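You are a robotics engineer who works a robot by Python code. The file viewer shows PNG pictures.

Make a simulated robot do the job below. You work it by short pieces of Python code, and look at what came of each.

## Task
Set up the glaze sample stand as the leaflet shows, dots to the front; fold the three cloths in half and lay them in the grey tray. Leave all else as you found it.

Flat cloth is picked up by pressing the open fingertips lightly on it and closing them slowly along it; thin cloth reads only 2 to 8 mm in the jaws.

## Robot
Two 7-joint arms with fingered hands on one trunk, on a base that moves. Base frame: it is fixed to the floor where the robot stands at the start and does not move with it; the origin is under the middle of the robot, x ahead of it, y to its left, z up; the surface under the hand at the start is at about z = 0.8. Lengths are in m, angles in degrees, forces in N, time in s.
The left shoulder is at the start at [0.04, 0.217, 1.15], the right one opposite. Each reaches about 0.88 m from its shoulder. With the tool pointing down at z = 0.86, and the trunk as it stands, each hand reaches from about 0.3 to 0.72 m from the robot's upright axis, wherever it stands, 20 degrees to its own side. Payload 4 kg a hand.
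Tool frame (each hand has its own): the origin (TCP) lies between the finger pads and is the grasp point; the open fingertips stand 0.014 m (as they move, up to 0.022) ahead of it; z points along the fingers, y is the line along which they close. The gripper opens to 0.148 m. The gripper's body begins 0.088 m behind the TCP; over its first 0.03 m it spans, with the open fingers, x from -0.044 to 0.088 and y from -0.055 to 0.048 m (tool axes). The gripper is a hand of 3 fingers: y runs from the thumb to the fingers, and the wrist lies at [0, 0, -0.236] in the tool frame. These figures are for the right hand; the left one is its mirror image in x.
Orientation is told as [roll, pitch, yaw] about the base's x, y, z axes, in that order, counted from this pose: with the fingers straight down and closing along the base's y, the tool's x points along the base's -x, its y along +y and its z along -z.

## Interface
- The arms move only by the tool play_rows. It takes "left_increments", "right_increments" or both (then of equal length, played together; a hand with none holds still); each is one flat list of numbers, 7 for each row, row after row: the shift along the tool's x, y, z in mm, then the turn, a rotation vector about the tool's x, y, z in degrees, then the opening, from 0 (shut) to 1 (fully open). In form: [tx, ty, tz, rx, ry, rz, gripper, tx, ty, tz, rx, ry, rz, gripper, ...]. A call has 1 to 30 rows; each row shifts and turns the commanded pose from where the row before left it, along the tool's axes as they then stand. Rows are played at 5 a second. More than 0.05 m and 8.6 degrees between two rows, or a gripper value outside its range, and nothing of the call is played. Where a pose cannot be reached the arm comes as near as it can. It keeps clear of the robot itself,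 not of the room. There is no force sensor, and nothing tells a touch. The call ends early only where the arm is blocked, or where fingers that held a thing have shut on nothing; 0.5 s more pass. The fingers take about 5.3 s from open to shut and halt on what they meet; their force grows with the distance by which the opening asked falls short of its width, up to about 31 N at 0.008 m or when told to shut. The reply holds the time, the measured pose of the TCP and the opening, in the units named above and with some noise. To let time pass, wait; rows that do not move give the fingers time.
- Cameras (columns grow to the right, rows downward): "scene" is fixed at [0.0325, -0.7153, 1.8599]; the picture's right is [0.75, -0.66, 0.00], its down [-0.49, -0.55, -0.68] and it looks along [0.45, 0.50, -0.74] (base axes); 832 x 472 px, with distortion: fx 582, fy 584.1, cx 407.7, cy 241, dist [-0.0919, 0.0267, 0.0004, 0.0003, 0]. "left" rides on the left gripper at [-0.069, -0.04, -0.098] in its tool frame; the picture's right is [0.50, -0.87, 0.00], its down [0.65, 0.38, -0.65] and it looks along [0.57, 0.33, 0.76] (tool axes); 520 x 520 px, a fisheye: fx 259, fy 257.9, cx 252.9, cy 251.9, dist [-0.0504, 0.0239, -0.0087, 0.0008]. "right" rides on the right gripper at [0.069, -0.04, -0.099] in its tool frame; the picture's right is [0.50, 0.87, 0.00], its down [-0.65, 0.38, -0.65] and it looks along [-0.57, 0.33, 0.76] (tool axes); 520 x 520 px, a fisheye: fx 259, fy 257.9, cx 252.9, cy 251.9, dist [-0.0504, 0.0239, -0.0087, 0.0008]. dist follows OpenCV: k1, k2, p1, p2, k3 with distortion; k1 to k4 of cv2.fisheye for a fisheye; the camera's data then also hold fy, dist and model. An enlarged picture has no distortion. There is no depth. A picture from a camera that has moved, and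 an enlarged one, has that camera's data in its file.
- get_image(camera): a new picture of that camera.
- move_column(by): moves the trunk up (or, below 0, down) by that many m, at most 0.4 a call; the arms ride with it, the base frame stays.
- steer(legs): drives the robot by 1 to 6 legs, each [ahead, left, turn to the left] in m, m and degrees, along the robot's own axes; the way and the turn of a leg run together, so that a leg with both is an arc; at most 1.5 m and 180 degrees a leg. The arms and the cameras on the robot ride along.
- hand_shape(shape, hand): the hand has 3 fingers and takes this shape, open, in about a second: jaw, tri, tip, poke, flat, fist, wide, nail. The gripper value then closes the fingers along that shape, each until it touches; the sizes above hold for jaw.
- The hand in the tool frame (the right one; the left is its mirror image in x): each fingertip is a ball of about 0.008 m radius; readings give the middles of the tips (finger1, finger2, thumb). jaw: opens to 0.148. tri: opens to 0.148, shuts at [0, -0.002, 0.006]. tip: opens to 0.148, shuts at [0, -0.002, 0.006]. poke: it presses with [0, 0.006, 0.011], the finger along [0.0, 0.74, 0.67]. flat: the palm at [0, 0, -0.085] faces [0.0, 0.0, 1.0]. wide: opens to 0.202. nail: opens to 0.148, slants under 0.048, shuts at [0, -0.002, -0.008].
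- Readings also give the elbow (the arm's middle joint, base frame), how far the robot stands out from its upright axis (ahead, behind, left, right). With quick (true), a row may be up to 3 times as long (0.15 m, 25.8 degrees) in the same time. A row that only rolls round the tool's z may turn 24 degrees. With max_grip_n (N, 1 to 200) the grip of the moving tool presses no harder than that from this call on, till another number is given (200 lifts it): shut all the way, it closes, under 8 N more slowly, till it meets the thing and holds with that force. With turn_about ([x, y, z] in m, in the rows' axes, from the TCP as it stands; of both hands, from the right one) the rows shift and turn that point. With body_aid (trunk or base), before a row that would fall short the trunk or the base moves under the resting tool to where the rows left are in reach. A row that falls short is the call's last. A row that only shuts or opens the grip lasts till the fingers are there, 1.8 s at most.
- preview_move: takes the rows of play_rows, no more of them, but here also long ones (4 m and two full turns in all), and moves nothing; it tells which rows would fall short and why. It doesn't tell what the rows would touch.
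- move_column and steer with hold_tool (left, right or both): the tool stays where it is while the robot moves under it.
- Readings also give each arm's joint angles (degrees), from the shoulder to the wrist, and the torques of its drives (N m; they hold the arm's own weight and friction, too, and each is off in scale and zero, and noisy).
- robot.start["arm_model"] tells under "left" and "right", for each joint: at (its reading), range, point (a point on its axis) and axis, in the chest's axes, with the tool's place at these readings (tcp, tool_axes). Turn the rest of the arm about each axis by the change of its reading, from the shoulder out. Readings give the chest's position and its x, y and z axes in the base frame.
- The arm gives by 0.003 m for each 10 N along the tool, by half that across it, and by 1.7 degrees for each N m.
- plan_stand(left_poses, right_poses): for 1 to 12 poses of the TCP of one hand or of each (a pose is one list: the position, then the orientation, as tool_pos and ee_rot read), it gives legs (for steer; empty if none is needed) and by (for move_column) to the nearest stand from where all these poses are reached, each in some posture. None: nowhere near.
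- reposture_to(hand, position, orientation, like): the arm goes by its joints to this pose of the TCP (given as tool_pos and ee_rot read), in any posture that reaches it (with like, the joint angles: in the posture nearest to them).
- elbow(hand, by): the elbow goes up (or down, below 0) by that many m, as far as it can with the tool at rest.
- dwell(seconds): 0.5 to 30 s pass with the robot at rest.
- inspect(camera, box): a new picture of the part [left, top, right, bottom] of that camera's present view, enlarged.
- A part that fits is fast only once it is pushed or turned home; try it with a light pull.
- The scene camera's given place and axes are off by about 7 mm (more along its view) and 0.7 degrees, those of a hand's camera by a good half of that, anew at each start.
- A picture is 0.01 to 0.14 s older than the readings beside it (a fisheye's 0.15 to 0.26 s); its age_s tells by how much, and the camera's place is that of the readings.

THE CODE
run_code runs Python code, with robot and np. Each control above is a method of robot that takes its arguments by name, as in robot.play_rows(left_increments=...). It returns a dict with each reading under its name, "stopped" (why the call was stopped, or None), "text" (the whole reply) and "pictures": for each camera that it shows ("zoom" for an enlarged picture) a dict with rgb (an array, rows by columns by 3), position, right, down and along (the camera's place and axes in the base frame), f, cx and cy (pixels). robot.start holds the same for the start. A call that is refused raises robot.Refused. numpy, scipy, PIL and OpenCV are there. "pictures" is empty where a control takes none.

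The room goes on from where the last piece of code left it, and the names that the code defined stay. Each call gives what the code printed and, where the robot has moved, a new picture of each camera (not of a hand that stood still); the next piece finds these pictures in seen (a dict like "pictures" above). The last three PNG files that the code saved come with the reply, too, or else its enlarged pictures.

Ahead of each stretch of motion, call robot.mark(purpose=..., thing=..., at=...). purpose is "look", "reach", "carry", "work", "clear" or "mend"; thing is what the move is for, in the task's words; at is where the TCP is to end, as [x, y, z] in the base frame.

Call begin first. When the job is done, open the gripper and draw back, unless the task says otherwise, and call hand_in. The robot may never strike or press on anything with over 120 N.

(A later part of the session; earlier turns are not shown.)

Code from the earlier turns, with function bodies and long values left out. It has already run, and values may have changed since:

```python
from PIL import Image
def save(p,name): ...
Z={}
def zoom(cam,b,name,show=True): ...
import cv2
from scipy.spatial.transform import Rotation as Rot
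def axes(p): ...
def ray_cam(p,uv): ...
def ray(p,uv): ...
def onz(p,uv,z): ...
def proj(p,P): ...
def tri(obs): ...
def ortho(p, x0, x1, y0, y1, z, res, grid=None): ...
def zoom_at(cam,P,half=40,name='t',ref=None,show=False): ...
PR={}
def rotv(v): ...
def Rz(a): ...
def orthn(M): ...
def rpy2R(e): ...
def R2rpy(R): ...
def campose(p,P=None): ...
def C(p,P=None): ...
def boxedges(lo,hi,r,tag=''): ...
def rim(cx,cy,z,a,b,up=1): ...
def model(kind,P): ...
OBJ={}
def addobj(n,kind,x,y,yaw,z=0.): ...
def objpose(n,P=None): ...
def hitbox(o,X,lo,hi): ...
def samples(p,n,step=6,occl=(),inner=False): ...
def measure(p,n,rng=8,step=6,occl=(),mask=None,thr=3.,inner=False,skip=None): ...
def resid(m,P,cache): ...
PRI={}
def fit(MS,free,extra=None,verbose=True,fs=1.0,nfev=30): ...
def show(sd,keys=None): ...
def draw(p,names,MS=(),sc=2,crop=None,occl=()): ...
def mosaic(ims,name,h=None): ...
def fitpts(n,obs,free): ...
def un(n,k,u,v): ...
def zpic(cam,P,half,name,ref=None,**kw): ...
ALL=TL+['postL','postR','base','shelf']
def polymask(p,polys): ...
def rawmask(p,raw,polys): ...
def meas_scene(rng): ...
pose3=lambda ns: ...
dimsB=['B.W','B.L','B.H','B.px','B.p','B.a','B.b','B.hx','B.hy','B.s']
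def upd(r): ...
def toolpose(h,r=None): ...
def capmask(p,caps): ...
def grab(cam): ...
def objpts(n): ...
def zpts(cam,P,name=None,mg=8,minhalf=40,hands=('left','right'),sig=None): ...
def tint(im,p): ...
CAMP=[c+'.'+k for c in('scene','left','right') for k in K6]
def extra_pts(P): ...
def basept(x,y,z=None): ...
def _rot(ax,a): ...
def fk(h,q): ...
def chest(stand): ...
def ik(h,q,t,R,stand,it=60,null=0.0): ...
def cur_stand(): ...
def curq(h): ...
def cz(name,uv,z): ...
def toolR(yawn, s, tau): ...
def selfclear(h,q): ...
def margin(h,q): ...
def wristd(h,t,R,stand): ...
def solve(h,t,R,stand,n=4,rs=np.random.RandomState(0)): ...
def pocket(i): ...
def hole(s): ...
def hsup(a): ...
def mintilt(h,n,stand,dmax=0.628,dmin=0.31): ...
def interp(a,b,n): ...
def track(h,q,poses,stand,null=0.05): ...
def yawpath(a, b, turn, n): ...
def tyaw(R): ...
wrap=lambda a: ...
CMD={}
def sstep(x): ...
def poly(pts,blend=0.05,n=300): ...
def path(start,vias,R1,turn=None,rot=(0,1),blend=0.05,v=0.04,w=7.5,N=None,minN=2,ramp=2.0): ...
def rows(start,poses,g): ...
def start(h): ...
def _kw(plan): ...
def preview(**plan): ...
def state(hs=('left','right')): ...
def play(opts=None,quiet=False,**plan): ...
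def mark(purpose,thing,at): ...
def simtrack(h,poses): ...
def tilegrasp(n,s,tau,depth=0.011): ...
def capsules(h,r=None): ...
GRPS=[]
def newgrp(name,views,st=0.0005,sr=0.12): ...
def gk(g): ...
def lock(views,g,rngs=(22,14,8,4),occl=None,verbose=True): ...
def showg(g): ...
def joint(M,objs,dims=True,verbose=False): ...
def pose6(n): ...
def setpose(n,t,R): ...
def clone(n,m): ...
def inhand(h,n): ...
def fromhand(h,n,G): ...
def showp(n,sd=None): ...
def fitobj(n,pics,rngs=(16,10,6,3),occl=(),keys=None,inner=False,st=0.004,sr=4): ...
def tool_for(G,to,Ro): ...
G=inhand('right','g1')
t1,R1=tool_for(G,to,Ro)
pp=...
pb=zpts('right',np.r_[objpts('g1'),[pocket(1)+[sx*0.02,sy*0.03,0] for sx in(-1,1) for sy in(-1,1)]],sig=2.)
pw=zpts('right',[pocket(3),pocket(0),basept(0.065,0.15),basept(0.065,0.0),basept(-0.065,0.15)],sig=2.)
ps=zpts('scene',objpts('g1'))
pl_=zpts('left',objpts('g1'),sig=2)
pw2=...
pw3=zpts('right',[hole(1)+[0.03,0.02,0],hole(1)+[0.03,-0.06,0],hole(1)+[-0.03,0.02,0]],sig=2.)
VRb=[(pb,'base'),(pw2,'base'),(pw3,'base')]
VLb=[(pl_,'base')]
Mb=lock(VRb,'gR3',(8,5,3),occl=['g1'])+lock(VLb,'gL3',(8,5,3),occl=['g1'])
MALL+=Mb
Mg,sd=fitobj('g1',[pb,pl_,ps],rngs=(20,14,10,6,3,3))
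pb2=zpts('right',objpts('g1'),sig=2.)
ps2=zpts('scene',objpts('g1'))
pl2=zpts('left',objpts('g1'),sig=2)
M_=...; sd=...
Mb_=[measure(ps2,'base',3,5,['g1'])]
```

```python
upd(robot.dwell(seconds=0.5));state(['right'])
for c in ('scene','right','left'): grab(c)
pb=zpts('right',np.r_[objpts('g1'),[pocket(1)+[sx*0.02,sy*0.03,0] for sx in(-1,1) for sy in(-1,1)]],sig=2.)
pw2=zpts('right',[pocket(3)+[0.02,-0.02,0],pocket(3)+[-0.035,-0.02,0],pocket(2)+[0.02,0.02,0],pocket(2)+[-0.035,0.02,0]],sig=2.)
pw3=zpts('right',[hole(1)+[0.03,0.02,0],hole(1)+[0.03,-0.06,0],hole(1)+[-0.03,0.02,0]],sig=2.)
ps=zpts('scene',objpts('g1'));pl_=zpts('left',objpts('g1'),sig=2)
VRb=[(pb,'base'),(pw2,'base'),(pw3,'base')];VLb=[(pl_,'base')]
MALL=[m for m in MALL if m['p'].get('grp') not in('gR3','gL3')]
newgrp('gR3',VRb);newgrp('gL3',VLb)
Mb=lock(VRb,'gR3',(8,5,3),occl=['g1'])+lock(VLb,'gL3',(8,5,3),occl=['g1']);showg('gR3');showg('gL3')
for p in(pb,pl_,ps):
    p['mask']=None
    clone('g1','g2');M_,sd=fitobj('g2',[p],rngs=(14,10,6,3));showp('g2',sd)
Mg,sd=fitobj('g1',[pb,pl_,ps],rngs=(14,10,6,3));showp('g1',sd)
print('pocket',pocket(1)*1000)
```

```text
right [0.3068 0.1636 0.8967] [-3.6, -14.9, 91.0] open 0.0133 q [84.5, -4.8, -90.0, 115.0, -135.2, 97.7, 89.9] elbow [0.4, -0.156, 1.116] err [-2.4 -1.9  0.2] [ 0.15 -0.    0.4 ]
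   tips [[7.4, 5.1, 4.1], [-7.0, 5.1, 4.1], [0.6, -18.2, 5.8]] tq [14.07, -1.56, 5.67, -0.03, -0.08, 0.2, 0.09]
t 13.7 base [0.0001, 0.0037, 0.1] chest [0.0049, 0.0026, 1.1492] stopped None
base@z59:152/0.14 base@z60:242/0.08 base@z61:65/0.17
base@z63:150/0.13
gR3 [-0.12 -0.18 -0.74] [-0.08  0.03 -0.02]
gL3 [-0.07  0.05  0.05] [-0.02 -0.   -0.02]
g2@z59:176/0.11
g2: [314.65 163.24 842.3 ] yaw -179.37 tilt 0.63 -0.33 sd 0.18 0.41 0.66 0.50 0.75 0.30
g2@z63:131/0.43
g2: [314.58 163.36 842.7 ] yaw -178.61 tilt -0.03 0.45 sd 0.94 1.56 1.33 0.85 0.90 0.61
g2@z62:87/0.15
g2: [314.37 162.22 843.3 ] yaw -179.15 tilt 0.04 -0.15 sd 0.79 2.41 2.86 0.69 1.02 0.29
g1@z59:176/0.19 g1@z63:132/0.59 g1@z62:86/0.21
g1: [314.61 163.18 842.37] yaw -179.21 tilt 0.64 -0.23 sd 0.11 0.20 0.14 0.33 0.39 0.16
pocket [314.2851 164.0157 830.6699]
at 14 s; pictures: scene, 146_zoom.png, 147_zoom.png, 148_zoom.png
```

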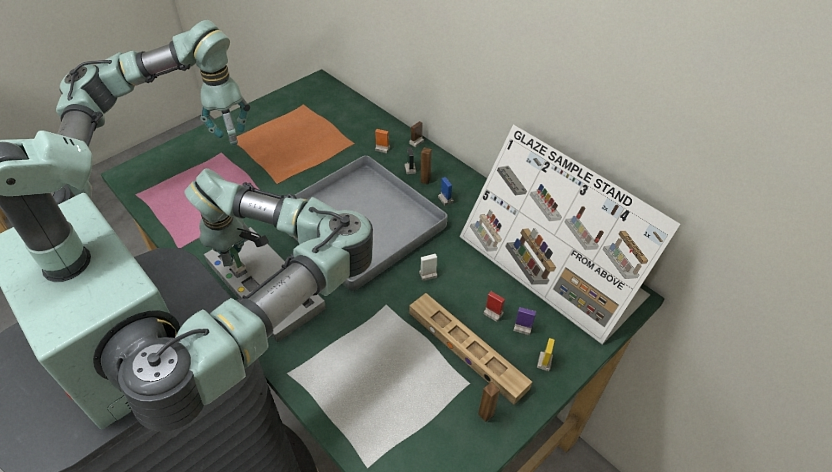

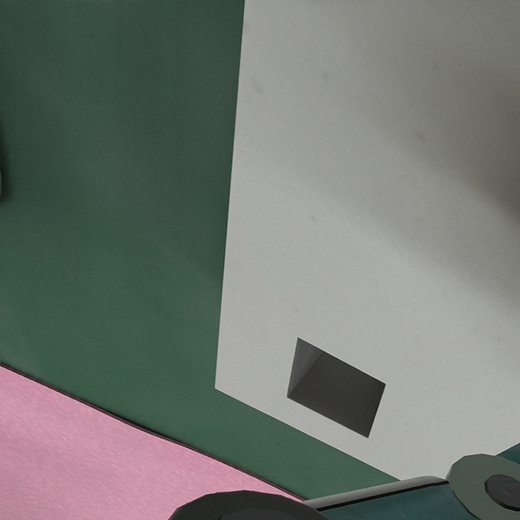

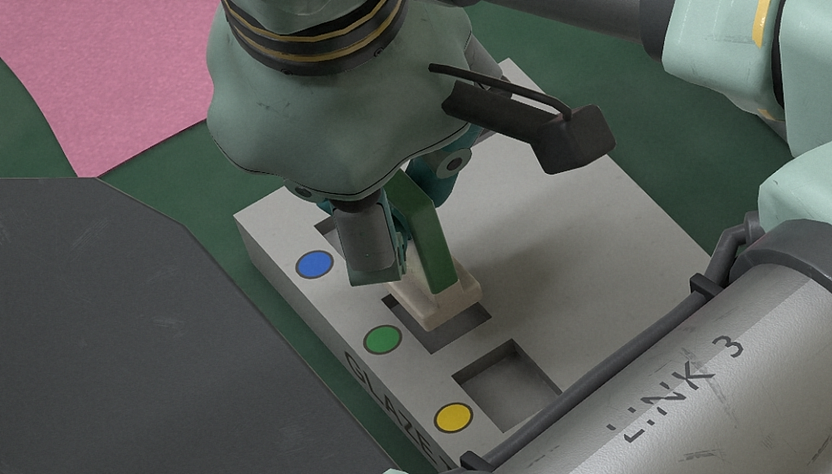

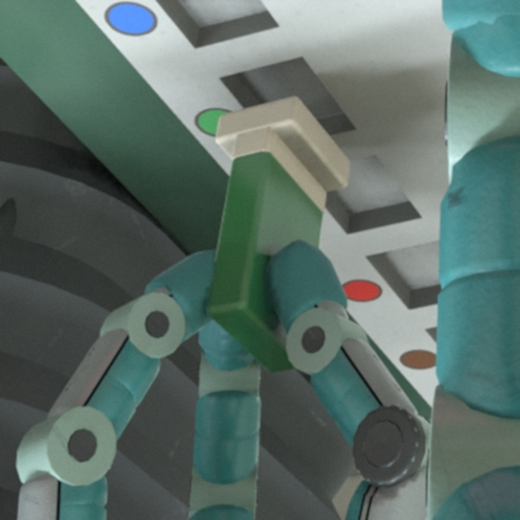

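```python
for g in('gR1','gL1'):
    for k in gk(g)[:3]: PRI[k]=(0,0.0015)
MALL+=Mb
def depth(p,top,bot,z):
    q=C(p);X=onz(q,[top],z)[0];ds=np.linspace(0,0.03,301);u=proj(q,X-ds[:,None]*[0,0,1]);e=np.linalg.norm(u-bot,axis=1);return ds[e.argmin()],e.min()
zb=pocket(1)[2]
print('pocket',depth(Z['z44'],np.array((557,206))/1.5,np.array((559,173))/1.5,zb),depth(ps,(512,339),(514,352),zb))
p=zpic('scene',hole(-1),40,'t');p=Z['s_base2'];u=proj(C(p),hole(-1))[0].astype(int)
c1=cv2.resize(p['rgb'][u[1]-50:u[1]+50,u[0]-60:u[0]+60],None,fx=5,fy=5,interpolation=cv2.INTER_CUBIC);print(u-[60,50])
u=proj(C(p),pocket(4))[0].astype(int);c2=cv2.resize(p['rgb'][u[1]-70:u[1]+30,u[0]-60:u[0]+60],None,fx=5,fy=5,interpolation=cv2.INTER_CUBIC);print(u-[60,70])
mosaic([np.clip(c1*1.8,0,255).astype(np.uint8),c2],'m1.png')
```

```text
pocket (np.float64(0.011099999999999999), np.float64(0.1358787578571724)) (np.float64(0.0078), np.float64(2.081234367474271))
[484 169]
[310 204]
at 14 s; pictures: m1.png
```

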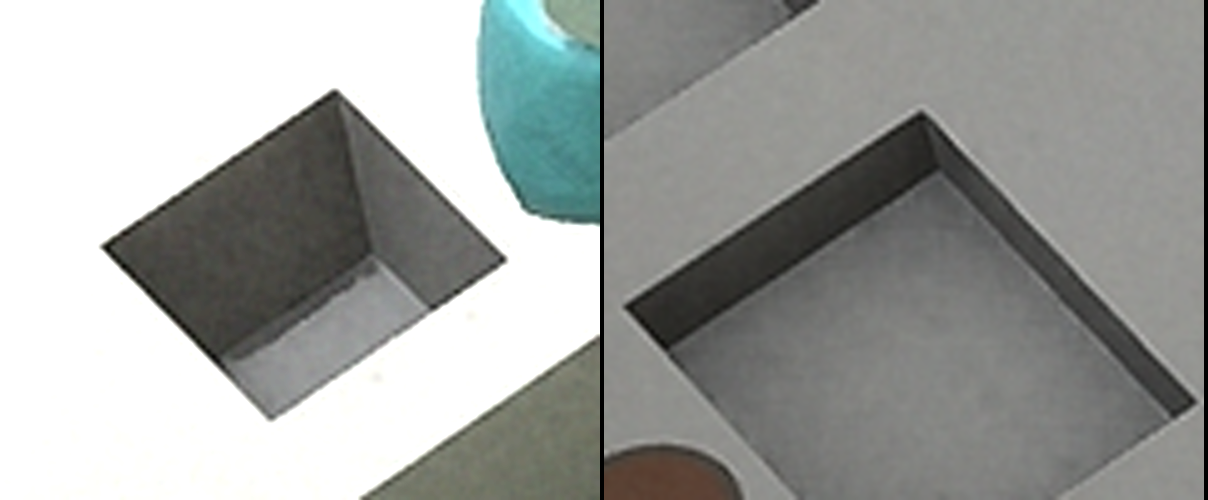

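```python
print(depth(p,np.array([336,90])/5+[484,169]-0.4,np.array([369,255])/5+[484,169]-0.4,zb),depth(p,np.array([921-604,110])/5+[310,204]-0.4,np.array([939-604,170])/5+[310,204]-0.4,zb))
PD=0.008
def insert_path(h,n,tgt,yaw,depth,above=0.003,v=0.006,still=1):
    CMD[h]=toolpose(h);G=inhand(h,n);Ro=Rz(yaw+np.pi*np.round(wrap(PR[n+'.a']-yaw)/np.pi) if OBJ[n]!='post' else yaw+np.pi/2*np.round(wrap(PR[n+'.a']-yaw)/(np.pi/2)))
    ta,Ra=tool_for(G,tgt+[0,0,above],Ro);tb=ta-[0,0,above+depth]
    print('correction',np.round((tgt-objpose(n)[0])*1000,2),np.round(Rot.from_matrix(Ra@CMD[h][1].T).as_rotvec(degrees=True),2))
    a=path(CMD[h],[ta],Ra,v=v,w=2.5,ramp=0.5,minN=2);k=max(2,int(np.ceil((above+depth)/0.004)))
    b=[(ta+(tb-ta)*f,Ra) for f in np.linspace(0,1,k+1)[1:]]
    return a+b+[b[-1]]*still,G
pp,G=insert_path('right','g1',pocket(1),PR['base.a'],PD+0.0007)
mark('carry','green glaze tile',pp[-1][0])
play(right=(pp,0.0))
def check_in(h,n,G,others=('scene',),occl=(),ref='base',refpts=None,gname=None,sc=1.5,rngs=(14,10,6,3)):
    for c in {h,*others}: grab(c)
    fromhand(h,n,G);pics=[zpts(c,objpts(n),sig=None if c=='scene' else 2.) for c in (h,*others)]
    for p in pics: p['mask']=None
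    Mg,sd=fitobj(n,pics,rngs=rngs,occl=occl);showp(n,sd)
    mosaic([draw(p,[n],Mg,sc*(1.5 if p['cam']=='scene' else 1),60,occl) for p in pics],'m1.png');return pics
pics=check_in('right','g1',G,('scene','left'),occl=['base']);print('pocket floor',(pocket(1)-[0,0,PD])*1000)
```

```text
(np.float64(0.022), np.float64(0.41004045663805827)) (np.float64(0.008), np.float64(0.1726095293934159))
correction [ -0.32   0.84 -11.7 ] [-0.64  0.24 -0.87]
right [0.307  0.1656 0.8769] [-3.5, -14.2, 90.1] open 0.0136 q [82.8, -5.5, -92.2, 113.7, -137.0, 97.1, 90.8] elbow [0.398, -0.151, 1.104] err [0.3 0.4 0.6] [-0.06 -0.15 -0.  ]
   tips [[7.4, 5.1, 4.1], [-6.5, 3.8, 3.9], [0.6, -18.2, 5.8]] tq [13.3, -2.65, 5.13, 0.03, 0.0, 0.27, -0.01]
t 15.0 base [0.0001, 0.0037, 0.1] chest [0.0049, 0.0026, 1.1492] stopped None
g1@z67:145/0.29 g1@z68:53/0.59 g1@z69:67/1.59
g1: [314.91 165.17 823.28] yaw 179.53 tilt 0.17 -0.25 sd 0.15 0.33 0.19 0.32 0.42 0.17
pocket floor [314.2851 164.0157 822.6699]
at 15 s; pictures: scene, right, m1.png
```

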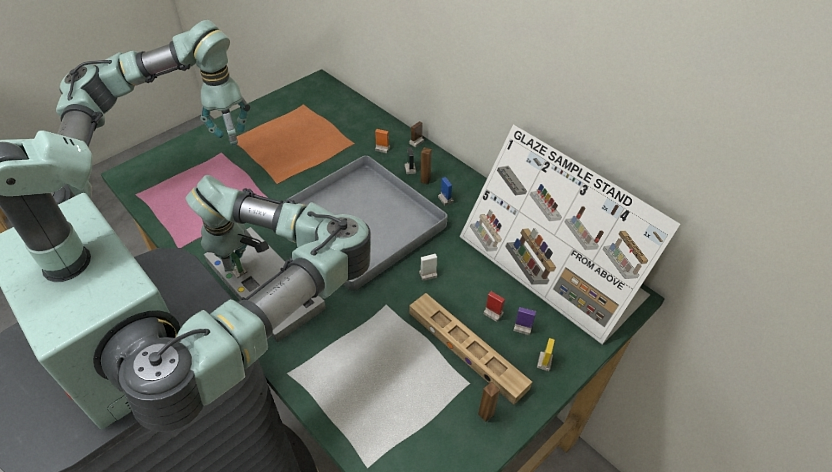

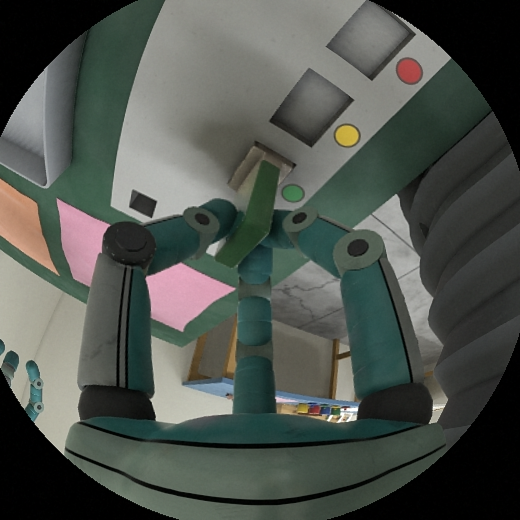

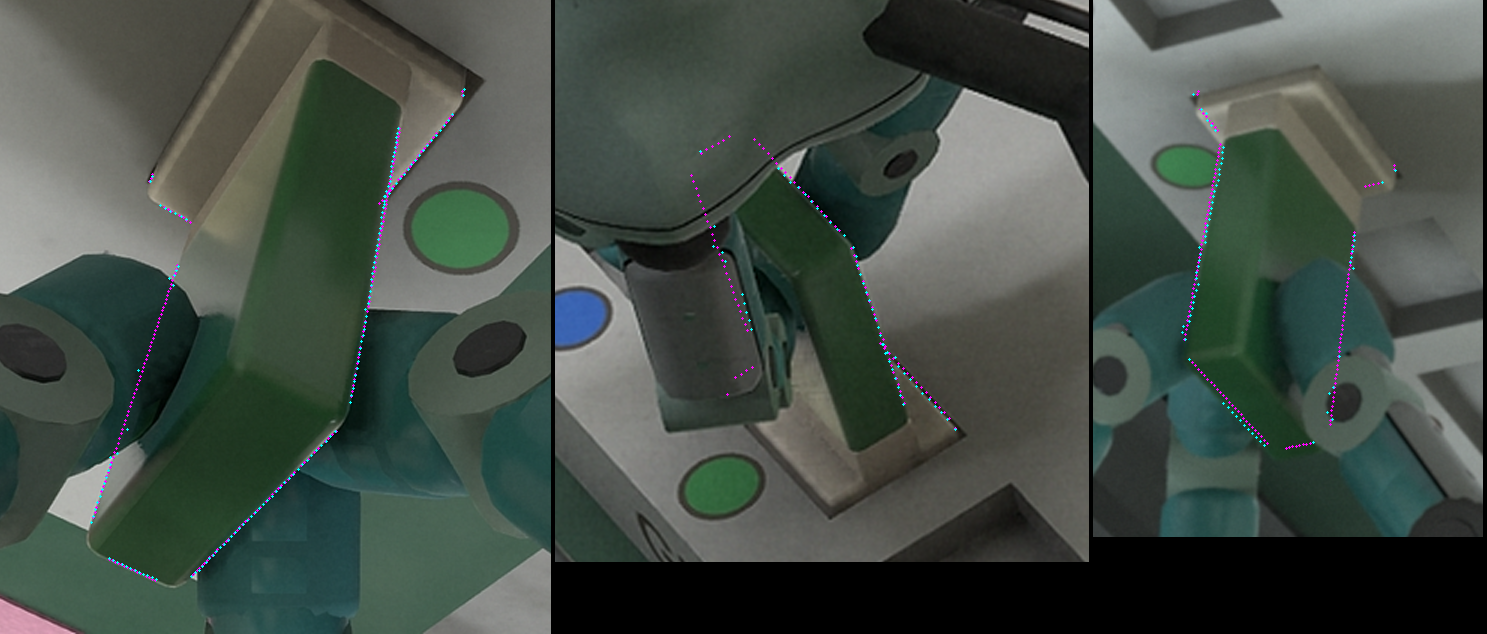

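```python
def tilegrasp(n,s,tau,depth=0.011):
    R=toolR(PR[n+'.a'],s,tau)@rotv([np.radians(3.3),0,0]);t=objpose(n)[0]+[0,0,PR['T.H']-depth]
    return t+R[:,1]*0.0058,R
def seat(n,tgt,yaw=0.): setpose(n,tgt,Rz(PR['base.a']+yaw))
ALL.remove('green');addobj('Green','tile',0,0,0);seat('Green',pocket(1)-[0,0,PD]);PLACED=['Green']
def release(h,thing,g=0.28):
    t,R=start(h);mark('clear',thing,t);play(**{h:([(t,R)],g)},quiet=True)
def reach_path(h,tg,Rg,zc,up=0.06,app=0.07,turn=None,v=0.045,rot=(0.12,0.85),via=()):
    t0,Ra=start(h);a=t0-Ra[:,2]*up;a[2]=max(a[2],zc);b=tg-Rg[:,2]*app;b=tg-Rg[:,2]*max(app,(zc-tg[2])/-Rg[2,2])
    pp=path((t0,Ra),[a,*via,b,tg-Rg[:,2]*0.012],Rg,turn=turn,rot=rot,blend=0.055,v=v)
    return pp+[(tg-Rg[:,2]*0.004,Rg),(tg,Rg)]
tg,Rg=tilegrasp('yellow',-1,-20)
pp=reach_path('right',tg,Rg,0.955);print(len(pp),tg,R2rpy(Rg));simtrack('right',pp)
r=preview(right=(pp,0.28))
assert 'every row is in reach' in r['text']
release('right','green glaze tile')
mark('reach','yellow glaze tile',tg)
play(right=(pp,0.28))
```

```text
23 [ 0.6564 -0.4476  0.8549] [ -3.3    -20.      27.5672]
sim right: margin 18 selfclear 0.023 err 0.0000 q [  83.   48.  -92.   54. -105.   73.   46.]
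preview 23 rows: every row is in reach
right fingertips at the last pose, as now bent (base frame): [[0.649, -0.446, 0.849], [0.661, -0.441, 0.854], [0.666, -0.464, 0.85]]
right [ 0.6558 -0.4483  0.8552] [-3.3, -20.0, 27.6] open 0.0423 q [77.5, 49.5, -78.7, 56.6, -115.8, 79.1, 46.0] elbow [0.295, -0.475, 1.098] err [-0.6 -0.7  0.3] [ 0.   -0.    0.03]
   tips [[25.5, 14.3, 5.9], [-23.6, 14.0, 6.8], [-0.1, -27.9, 5.5]] tq [17.35, 1.97, 3.59, -0.18, 0.13, 0.36, 0.16]
t 21.9 base [0.0001, 0.0037, 0.1] chest [0.0052, -0.0, 1.148] stopped None
at 22 s; pictures: scene, right
```

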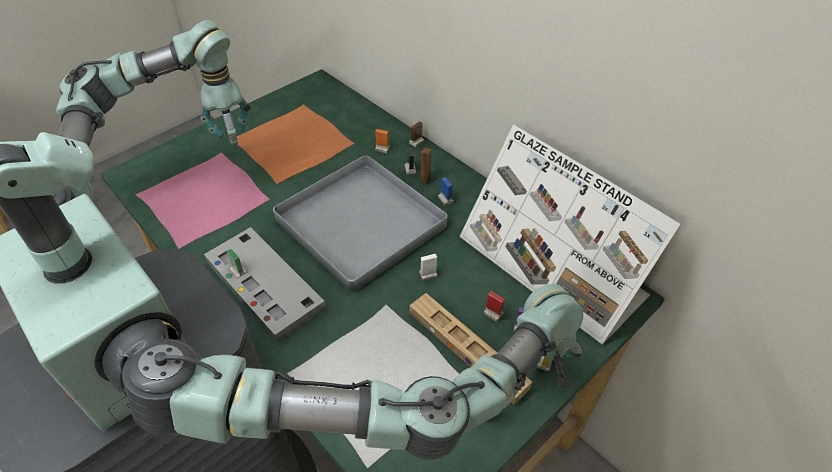

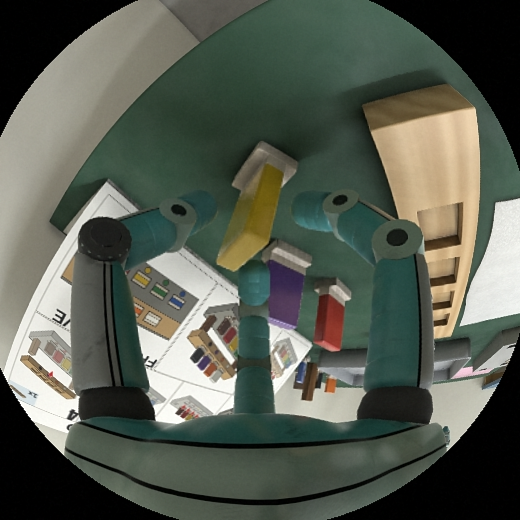

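```python
src9=r'''
def grip(h,n,m,force=12,others=()):
    CMD[h]=toolpose(h);play(dict(max_grip_n=force),**{h:([start(h)],0.0)})
    grab(h);clone(n,m);p=zpts(h,objpts(m),sig=2.);p['mask']=None
    Mg,sd=fitobj(m,[p],rngs=(24,16,10,6,3));showp(n);showp(m,sd);G=inhand(h,m);print('G',np.round(G[0]*1000,1))
    if n in ALL: ALL.remove(n)
    return G,draw(p,[m],Mg,1.2,30)
def carry_path(h,G,to,Ro,zc,turn=None,v=0.04,via=(),rot=(0.1,0.9),blend=0.06,out=(0,0,0)):
    CMD[h]=toolpose(h);t1,R1=tool_for(G,to,Ro);t0,Ra=start(h)
    a=t0+np.array(out);a[2]=max(zc,t0[2]+0.05);b=t1.copy();b[2]=max(zc,t1[2]+0.04)
    pp=path((t0,Ra),[a,*via,b,t1+[0,0,0.004]],R1,turn=turn,rot=rot,blend=blend,v=v)
    return pp+[(t1+[0,0,0.001],R1),(t1,R1),(t1,R1)]
def hover(h,m,G,ref,refsets,g,others=('scene',),occl=(),rngs=(22,14,10,6,3),gst=0.0007,inner=False):
    for c in {h,*others}: grab(c)
    fromhand(h,m,G);oc=[m]+list(occl)+PLACED;oc=[o for o in oc if o!=ref]
    V=[(zpts(h,P,sig=2.),ref) for P in refsets];pics=[zpts(h,objpts(m),sig=2.)];V2=V+[(dict(pics[0]),ref)]
    newgrp(g,V2+[(pics[0],m)],gst);Mb=lock(V2,g,(14,8,5,3),occl=oc);showg(g)
    for c in others:
        p=zpts(c,objpts(m),sig=None if c=='scene' else 2.);pics.append(p)
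        if c!='scene':
            vv=[(dict(p),ref)];newgrp(g+c,vv+[(p,m)]);lock(vv,g+c,(10,6,3),occl=oc);showg(g+c)
    for p in pics: p['mask']=None
    oc=[o for o in list(occl)+PLACED]
    fitobj(m,pics[:1],rngs=rngs,occl=oc,inner=inner);showp(m)
    Mg,sd=fitobj(m,pics,rngs=(6,4,3),occl=oc,inner=inner);showp(m,sd)
    mosaic([draw(p,[m,ref],Mg,1.0 if p['cam']!='scene' else 1.3,None,oc+[m])[:,(150 if p['cam']=='scene' else 0):(900 if p['cam']=='scene' else None)] for p in pics],'m1.png')
    return Mb,pics
def around(P,dx=0.025,dy=0.03): return [P+[a*dx,b*dy,0] for a in(-1,1) for b in(-1,1)]
def checked(**plan):
    for h,(p,g) in plan.items(): simtrack(h,p)
    r=preview(**plan);assert 'every row is in reach' in r['text']
'''
open('lib9.py','w').write(src9);exec(src9)
G,im=grip('right','yellow','y1')
pp=carry_path('right',G,pocket(2)+[0,0,0.012],Rz(PR['base.a']),0.975,out=(-0.02,0,0))
checked(right=(pp,0.0))
mark('carry','yellow glaze tile',pp[-1][0]);play(right=(pp,0.0))
Mb,pics=hover('right','y1',G,'base',[around(pocket(3)),around(pocket(4)),around(hole(1))],'gR4',('scene','left'))
print('pocket',pocket(2)*1000)
```

```text
right [ 0.6558 -0.4483  0.8549] [-3.3, -20.0, 27.6] open 0.0143 q [77.5, 49.5, -78.7, 56.6, -115.8, 79.0, 46.1] elbow [0.295, -0.475, 1.098] err [ 0.   0.  -0.3] [0. 0. 0.]
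   tips [[6.5, 5.6, 3.9], [-6.2, 4.8, 4.2], [0.4, -18.8, 5.5]] tq [17.03, 1.04, 4.4, 0.21, 0.24, 0.19, 0.09]
t 24.1 base [0.0001, 0.0037, 0.1] chest [0.0053, -0.0001, 1.148] stopped None
y1@z71:235/0.09
yellow: [ 659.   -452.75  801.22] yaw -62.43 tilt 0.00 0.00
y1: [ 659.09 -452.94  801.97] yaw -61.53 tilt 1.16 0.07 sd 0.28 0.24 0.45 0.36 0.48 0.56
G [17.4 -2.8 50.2]
sim right: margin 15 selfclear 0.012 err 0.0000 q [  93.    5.  -99.  126. -131.   80.  104.]
preview 26 rows: every row is in reach
right fingertips at the last pose, as now bent (base frame): [[0.304, 0.109, 0.889], [0.305, 0.12, 0.893], [0.327, 0.114, 0.892]]
right [0.3091 0.1131 0.8961] [-4.3, -19.7, 89.3] open 0.014 q [82.4, 5.4, -89.5, 126.7, -139.6, 95.8, 94.2] elbow [0.403, -0.221, 1.101] err [1.5 1.3 0.6] [ 0.18  0.11 -0.09]
   tips [[6.5, 5.6, 3.9], [-6.2, 4.8, 4.2], [0.4, -18.8, 5.5]] tq [14.07, -2.5, 5.1, 0.29, -0.04, 0.15, 0.02]
t 30.2 base [0.0001, 0.0037, 0.1] chest [0.0049, 0.0023, 1.1492] stopped None
base@z75:265/0.11 base@z76:235/0.10 base@z77:8/0.13 base@z78:103/0.15
gR4 [-0.91  0.95 -1.16] [-0.04  0.02  0.  ]
base@z80:44/0.25
gR4left [-0.15 -1.34  0.4 ] [-0.04 -0.02  0.02]
y1@z78:233/0.08
y1: [315.8  115.25 842.26] yaw -0.24 tilt 0.86 0.03
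y1@z78:231/0.48 y1@z79:66/0.44 y1@z80:90/0.67
y1: [315.91 114.89 842.65] yaw -0.23 tilt 1.15 0.11 sd 0.11 0.24 0.18 0.30 0.42 0.15
pocket [314.2128 112.025  830.6699]
at 30 s; pictures: scene, right, m1.png
```

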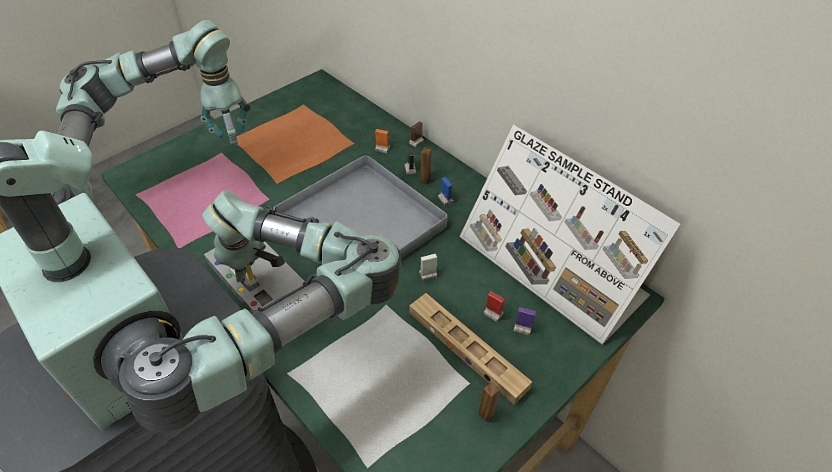

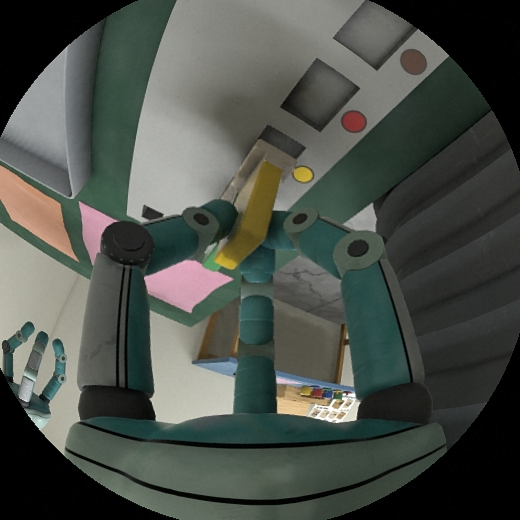

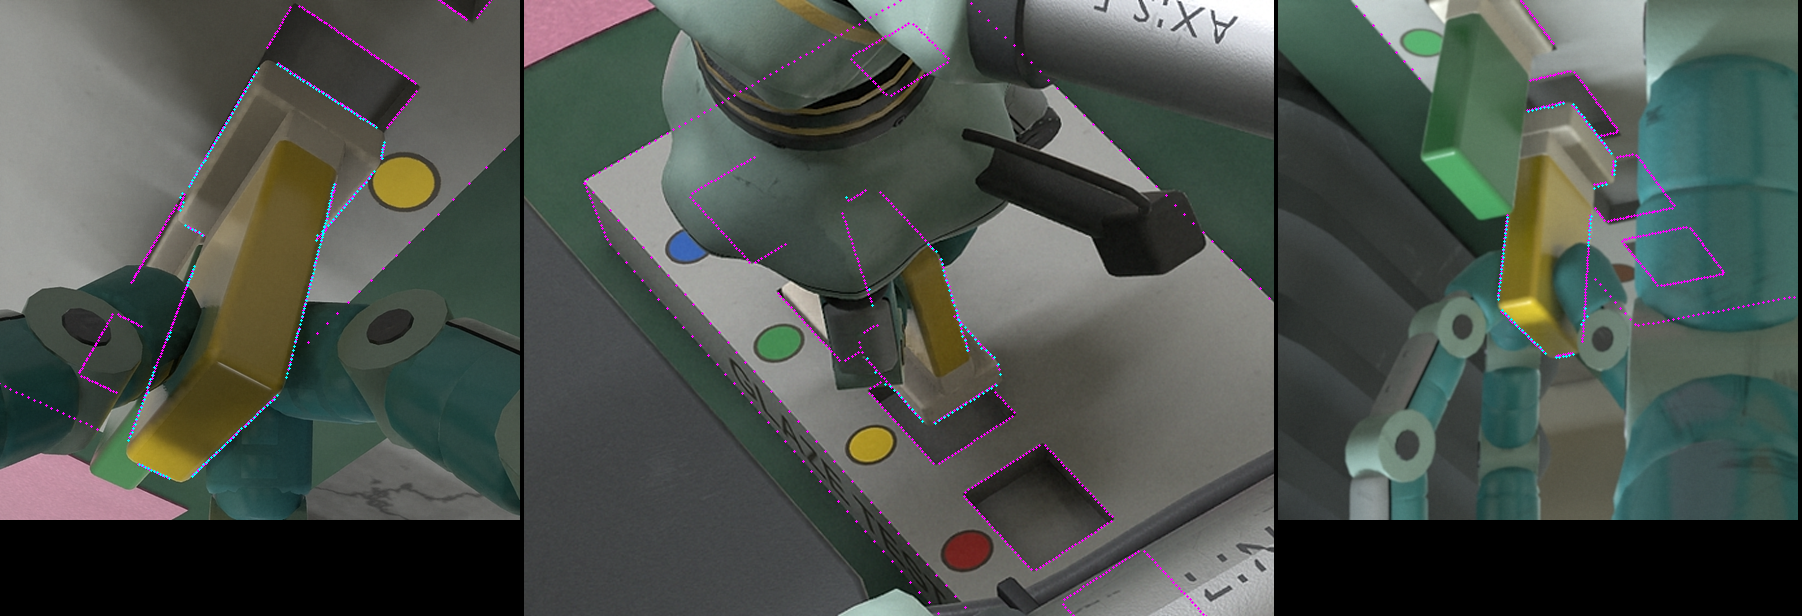

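```python
def basecheck(p,ref='base',occl=()):
    clone(ref,'bb');q=dict(p);q['mask']=capmask(q,capsules('left')+capsules('right'))
    M_,sd=fitobj('bb',[q],rngs=(6,4,3),occl=[o for o in list(occl)+PLACED if o!=ref],keys=pose3(['bb']))
    print('shift of',ref,np.round([(PR['bb.'+k]-PR[ref+'.'+k])*f for k,f in(('x',1e3),('y',1e3),('a',57.3))],2))
basecheck(pics[1],occl=['y1'])
Mg,sd=fitobj('y1',pics[:2],rngs=(4,3),occl=PLACED);showp('y1',sd)
```

```text
bb@z79:286/0.07
shift of base [0.07 0.04 0.01]
y1@z78:232/0.29 y1@z79:66/0.46
y1: [315.87 115.04 842.49] yaw -0.15 tilt 1.05 0.07 sd 0.11 0.26 0.23 0.31 0.47 0.16
at 30 s; pictures: none, as the robot has not moved
```

```python
pp,G=insert_path('right','y1',pocket(2),PR['base.a'],PD+0.0007)
mark('carry','yellow glaze tile',pp[-1][0]);play(right=(pp,0.0))
pics=check_in('right','y1',G,('scene',),occl=['base']+PLACED);print('pocket floor',(pocket(2)-[0,0,PD])*1000)
```

```text
correction [ -1.65  -3.02 -11.82] [-1.05 -0.07  0.07]
right [0.3075 0.1112 0.8762] [-4.6, -18.5, 89.4] open 0.0143 q [80.9, 5.0, -92.1, 126.2, -141.9, 95.6, 94.5] elbow [0.402, -0.218, 1.091] err [0.1 0.1 0.6] [-0.15 -0.2  -0.06]
   tips [[6.5, 5.6, 3.9], [-6.2, 4.8, 4.2], [0.4, -18.8, 5.5]] tq [13.71, -2.19, 3.96, -0.03, -0.03, 0.31, -0.03]
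t 31.8 base [0.0001, 0.0037, 0.1] chest [0.0047, 0.0021, 1.1492] stopped None
y1@z83:159/0.22 y1@z84:38/0.33
y1: [314.88 112.61 823.43] yaw -1.03 tilt 0.35 -0.01 sd 0.14 0.42 0.22 0.29 0.55 0.18
pocket floor [314.2128 112.025  822.6699]
at 32 s; pictures: scene, right, m1.png
```

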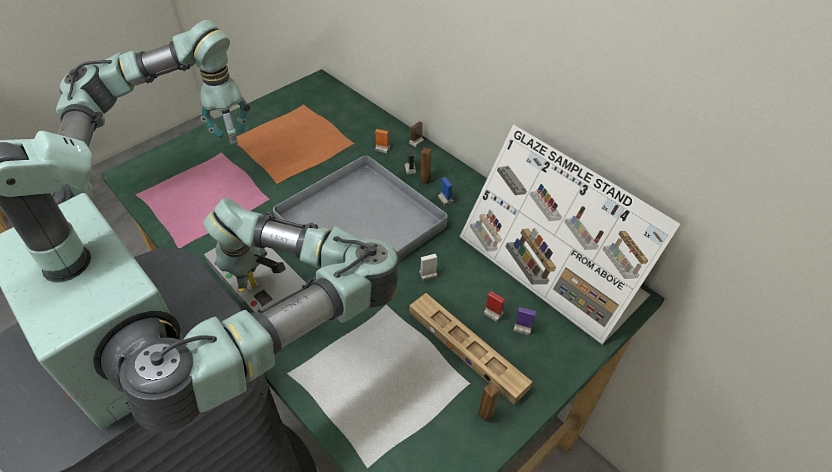

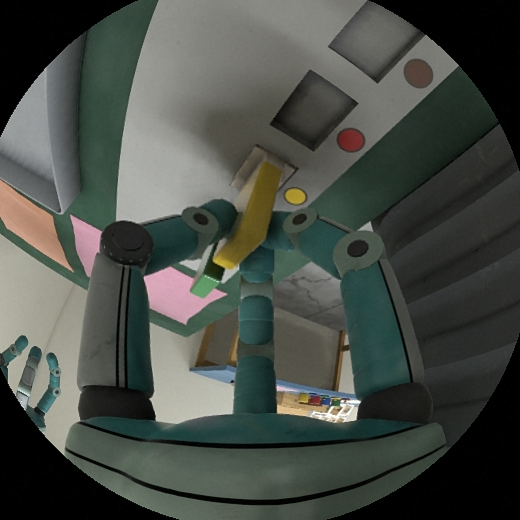

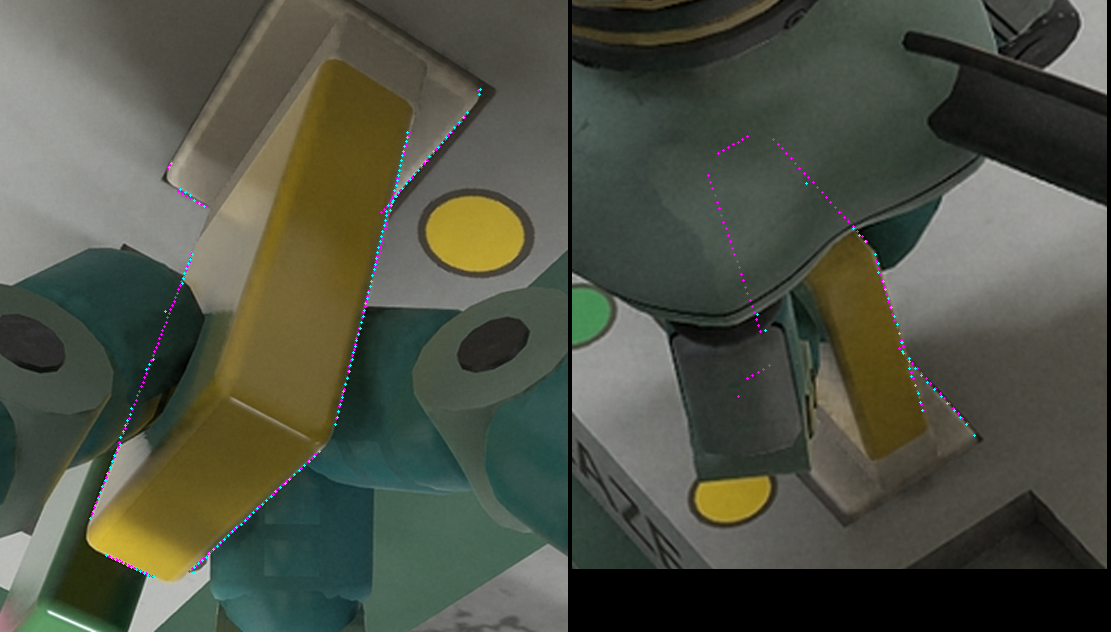

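```python
addobj('Yellow','tile',0,0,0);seat('Yellow',pocket(2)-[0,0,PD]);PLACED.append('Yellow')
tg,Rg=tilegrasp('red',-1,12)
pp=reach_path('right',tg,Rg,0.94);print(len(pp),tg,R2rpy(Rg),wristd('right',tg,Rg,cur_stand()))
checked(right=(pp,0.28))
release('right','yellow glaze tile')
mark('reach','red glaze tile',tg)
play(right=(pp,0.28))
```

```text
18 [ 0.6653 -0.2999  0.8549] [-3.3    12.     99.7267] 0.6087592483742912
sim right: margin 15 selfclear 0.010 err 0.0000 q [  91.   24. -111.   50. -115.   90.   -9.]
preview 18 rows: every row is in reach
right fingertips at the last pose, as now bent (base frame): [[0.661, -0.308, 0.854], [0.659, -0.296, 0.851], [0.683, -0.298, 0.853]]
right [ 0.6653 -0.3005  0.8568] [-3.3, 12.1, 99.7] open 0.0413 q [91.8, 25.6, -109.2, 53.7, -117.6, 91.3, -7.7] elbow [0.382, -0.349, 1.151] err [ 0.  -0.6  1.9] [-0.1  -0.02 -0.03]
   tips [[23.4, 14.3, 5.5], [-24.6, 14.2, 6.0], [0.1, -29.2, 5.6]] tq [19.42, -1.63, 3.64, -2.44, -0.13, 0.32, 0.13]
t 37.2 base [0.0001, 0.0037, 0.1] chest [0.0058, 0.0009, 1.1491] stopped None
at 37 s; pictures: scene, right
```

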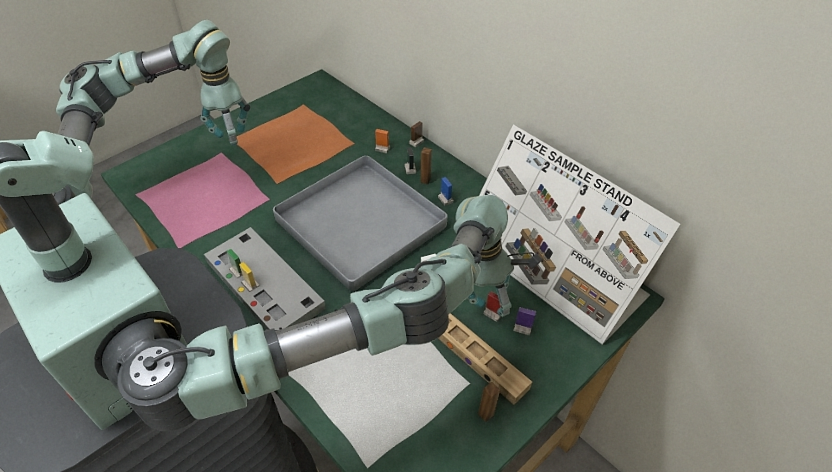

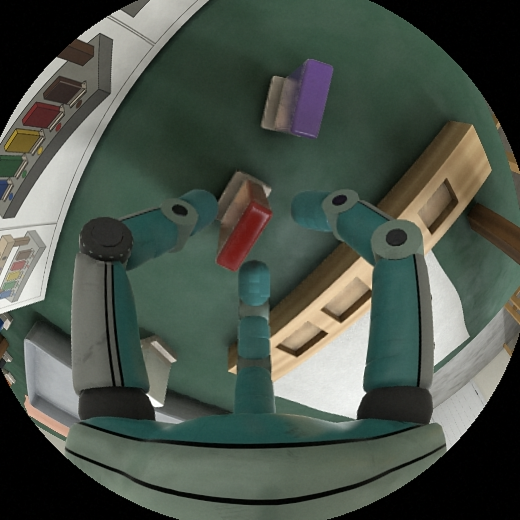

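```python
G,im=grip('right','red','r1');Image.fromarray(im).save('m2.png')
pp=carry_path('right',G,pocket(3)+[0,0,0.012],Rz(PR['base.a']),0.96,out=(-0.02,0,0))
checked(right=(pp,0.0))
mark('carry','red glaze tile',pp[-1][0]);play(right=(pp,0.0))
Mb,pics=hover('right','r1',G,'base',[around(pocket(4)),around(hole(-1))],'gR5',('scene',))
print('pocket',pocket(3)*1000)
```

```text
right [ 0.6651 -0.3003  0.8566] [-3.4, 12.1, 99.7] open 0.0133 q [91.8, 25.6, -109.2, 53.8, -117.7, 91.3, -7.6] elbow [0.382, -0.349, 1.151] err [-0.2  0.2 -0.2] [ 0.02 -0.1   0.02]
   tips [[6.0, 6.2, 4.5], [-6.1, 6.6, 2.8], [0.3, -15.7, 6.3]] tq [20.82, -1.0, 3.51, -1.58, -0.16, 0.35, 0.09]
t 38.9 base [0.0001, 0.0037, 0.1] chest [0.0058, 0.0009, 1.1492] stopped None
r1@z86:217/0.07
red: [ 670.98 -298.9   801.22] yaw 9.73 tilt 0.00 0.00
r1: [ 669.65 -297.94  801.94] yaw 9.16 tilt -0.56 1.22 sd 0.15 0.15 0.63 0.35 0.29 0.22
G [-13.   -1.7  53.3]
sim right: margin 15 selfclear 0.013 err 0.0000 q [ 103.   -8. -105.  114. -114.   99.   88.]
preview 21 rows: every row is in reach
right fingertips at the last pose, as now bent (base frame): [[0.302, 0.052, 0.893], [0.301, 0.064, 0.892], [0.325, 0.058, 0.892]]
right [0.3077 0.0592 0.8967] [-4.8, 11.8, 90.2] open 0.0133 q [94.4, -6.5, -97.7, 114.9, -125.5, 114.2, 82.6] elbow [0.399, -0.146, 1.174] err [-0.3  1.1 -0.5] [-0.05 -0.08  0.03]
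   tips [[6.0, 6.2, 4.5], [-6.1, 6.6, 2.8], [0.3, -15.7, 6.3]] tq [13.64, -0.51, 4.62, -1.3, 0.08, 0.51, 0.12]
t 43.3 base [0.0001, 0.0037, 0.1] chest [0.0049, 0.0027, 1.1492] stopped None
base@z89:242/0.17 base@z90:161/0.14 base@z91:94/0.13
gR5 [-0.66 -0.4   0.43] [-0.12  0.    0.02]
r1@z91:215/0.09
r1: [312.35  59.97 842.5 ] yaw 0.03 tilt -0.40 0.50
r1@z91:214/0.23 r1@z92:49/1.38
r1: [312.31  60.02 842.15] yaw -0.03 tilt -0.53 0.43 sd 0.12 0.15 0.40 0.31 0.26 0.16
pocket [314.1405  60.0343 830.6699]
at 43 s; pictures: scene, right, m2.png, m1.png
```

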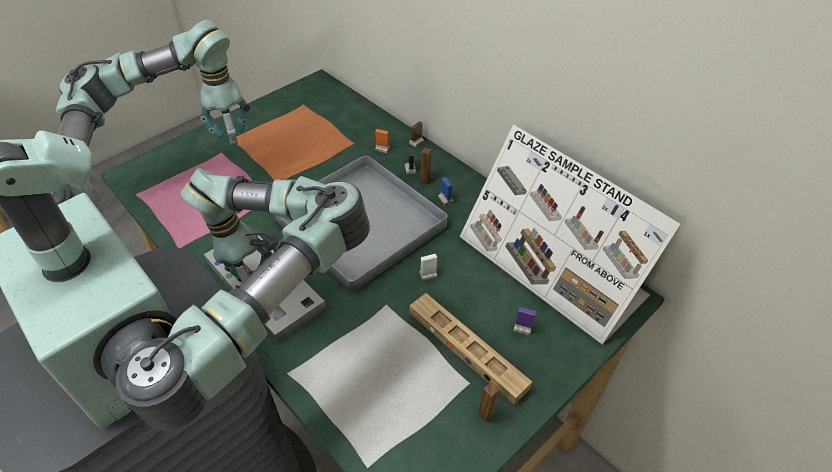

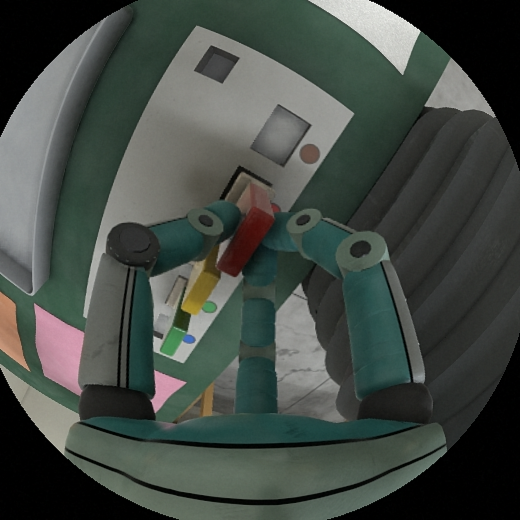

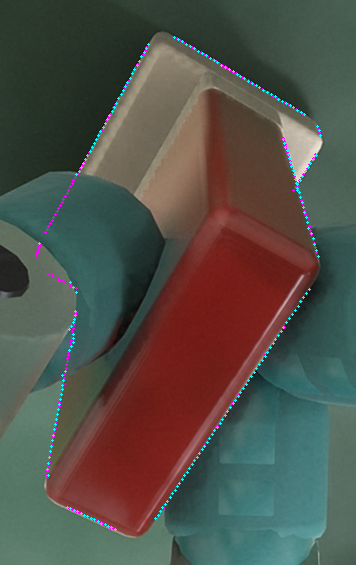

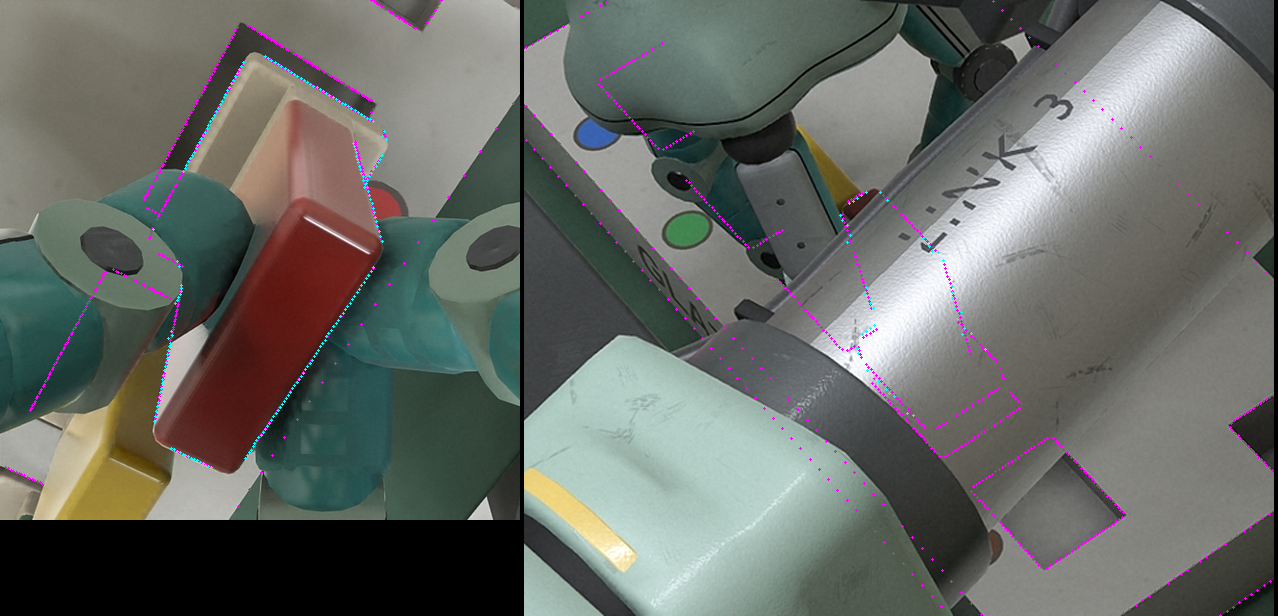

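```python
MALL+=Mb
Mg,sd=fitobj('r1',pics[:1],rngs=(4,3),occl=PLACED);showp('r1',sd)
pp,G=insert_path('right','r1',pocket(3),PR['base.a'],PD+0.0007)
mark('carry','red glaze tile',pp[-1][0]);play(right=(pp,0.0))
pics=check_in('right','r1',G,(),occl=['base']+PLACED);print('pocket floor',(pocket(3)-[0,0,PD])*1000)
```

```text
r1@z91:214/0.09
r1: [312.34  59.97 842.5 ] yaw 0.05 tilt -0.41 0.50 sd 0.13 0.17 0.65 0.35 0.32 0.20
correction [  1.8    0.07 -11.83] [ 0.41 -0.51 -0.12]
right [0.3094 0.0587 0.8776] [-5.1, 11.5, 90.2] open 0.0133 q [92.5, -6.4, -99.9, 114.8, -127.7, 112.7, 83.5] elbow [0.4, -0.146, 1.16] err [ 0.4 -0.2  1.5] [-0.1   0.21  0.19]
   tips [[6.0, 6.2, 4.5], [-6.1, 6.6, 2.8], [0.3, -15.7, 6.3]] tq [12.61, -1.44, 3.92, -0.97, -0.02, 0.3, 0.19]
t 44.5 base [0.0001, 0.0037, 0.1] chest [0.0047, 0.0026, 1.1492] stopped None
r1@z94:141/0.16
r1: [314.97  61.15 822.83] yaw -0.09 tilt 0.66 0.23 sd 0.26 0.50 0.62 0.36 0.52 0.23
pocket floor [314.1405  60.0343 822.6699]
at 45 s; pictures: scene, right, m1.png
```

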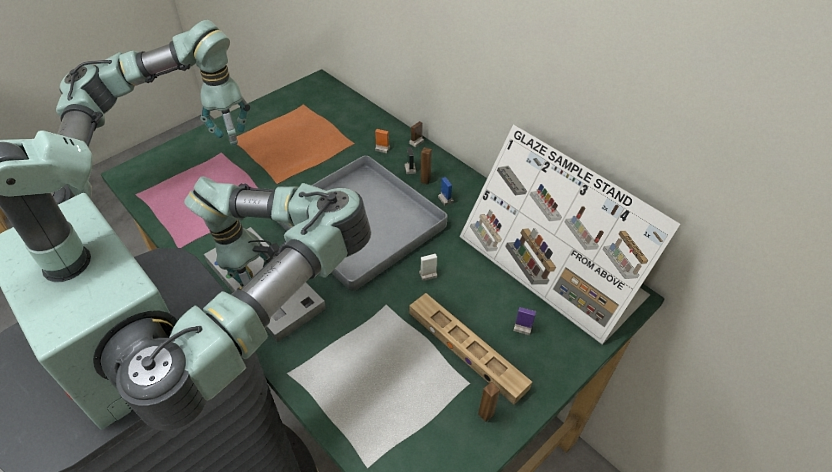

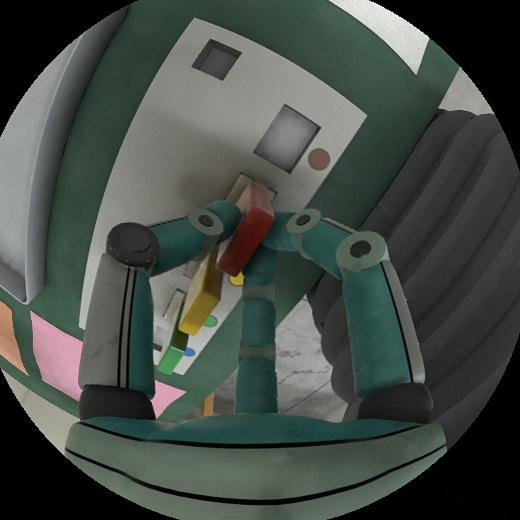

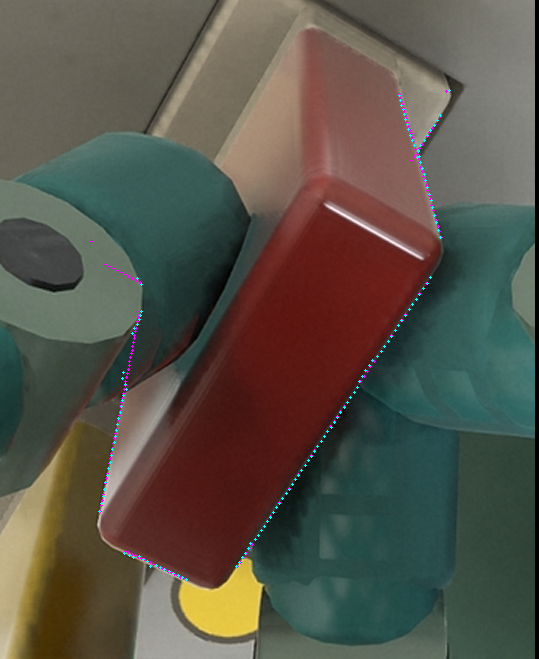

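```python
addobj('Red','tile',0,0,0);seat('Red',pocket(3)-[0,0,PD]);PLACED.append('Red')
pa=zpts('right',[[0.25,0.68,0.75],[0.25,0.68,0.3],[0.22,0.5,0.8]],hands=('right',));pb_=zpts('left',[[0.25,0.68,0.75],[0.25,0.68,0.2],[0.22,0.5,0.8]],hands=('left',))
pc=zpts('scene',[[0.25,0.68,0.75],[0.25,0.68,0.3],[0.22,0.5,0.8]],hands=('right',))
ims=[]
for p in(pa,pb_,pc):
    im=p['rgb'].copy()
    for x,y,col in((0.25,0.65,(255,0,0)),(0.25,0.70,(0,255,0)),(0.30,0.65,(0,0,255)),(0.30,0.70,(255,255,0))):
        for u in proj(C(p),[[x,y,z] for z in np.linspace(0,0.8,40)]): cv2.circle(im,tuple(int(a) for a in np.clip(u,-5,2000)),1,col,-1)
    for u in proj(C(p),[[0.215,y,0.801] for y in np.linspace(0,0.75,60)]): cv2.circle(im,tuple(int(a) for a in np.clip(u,-5,2000)),1,(255,0,255),-1)
    ims.append(im)
mosaic(ims,'m1.png')
```

```text
at 45 s; pictures: m1.png
```

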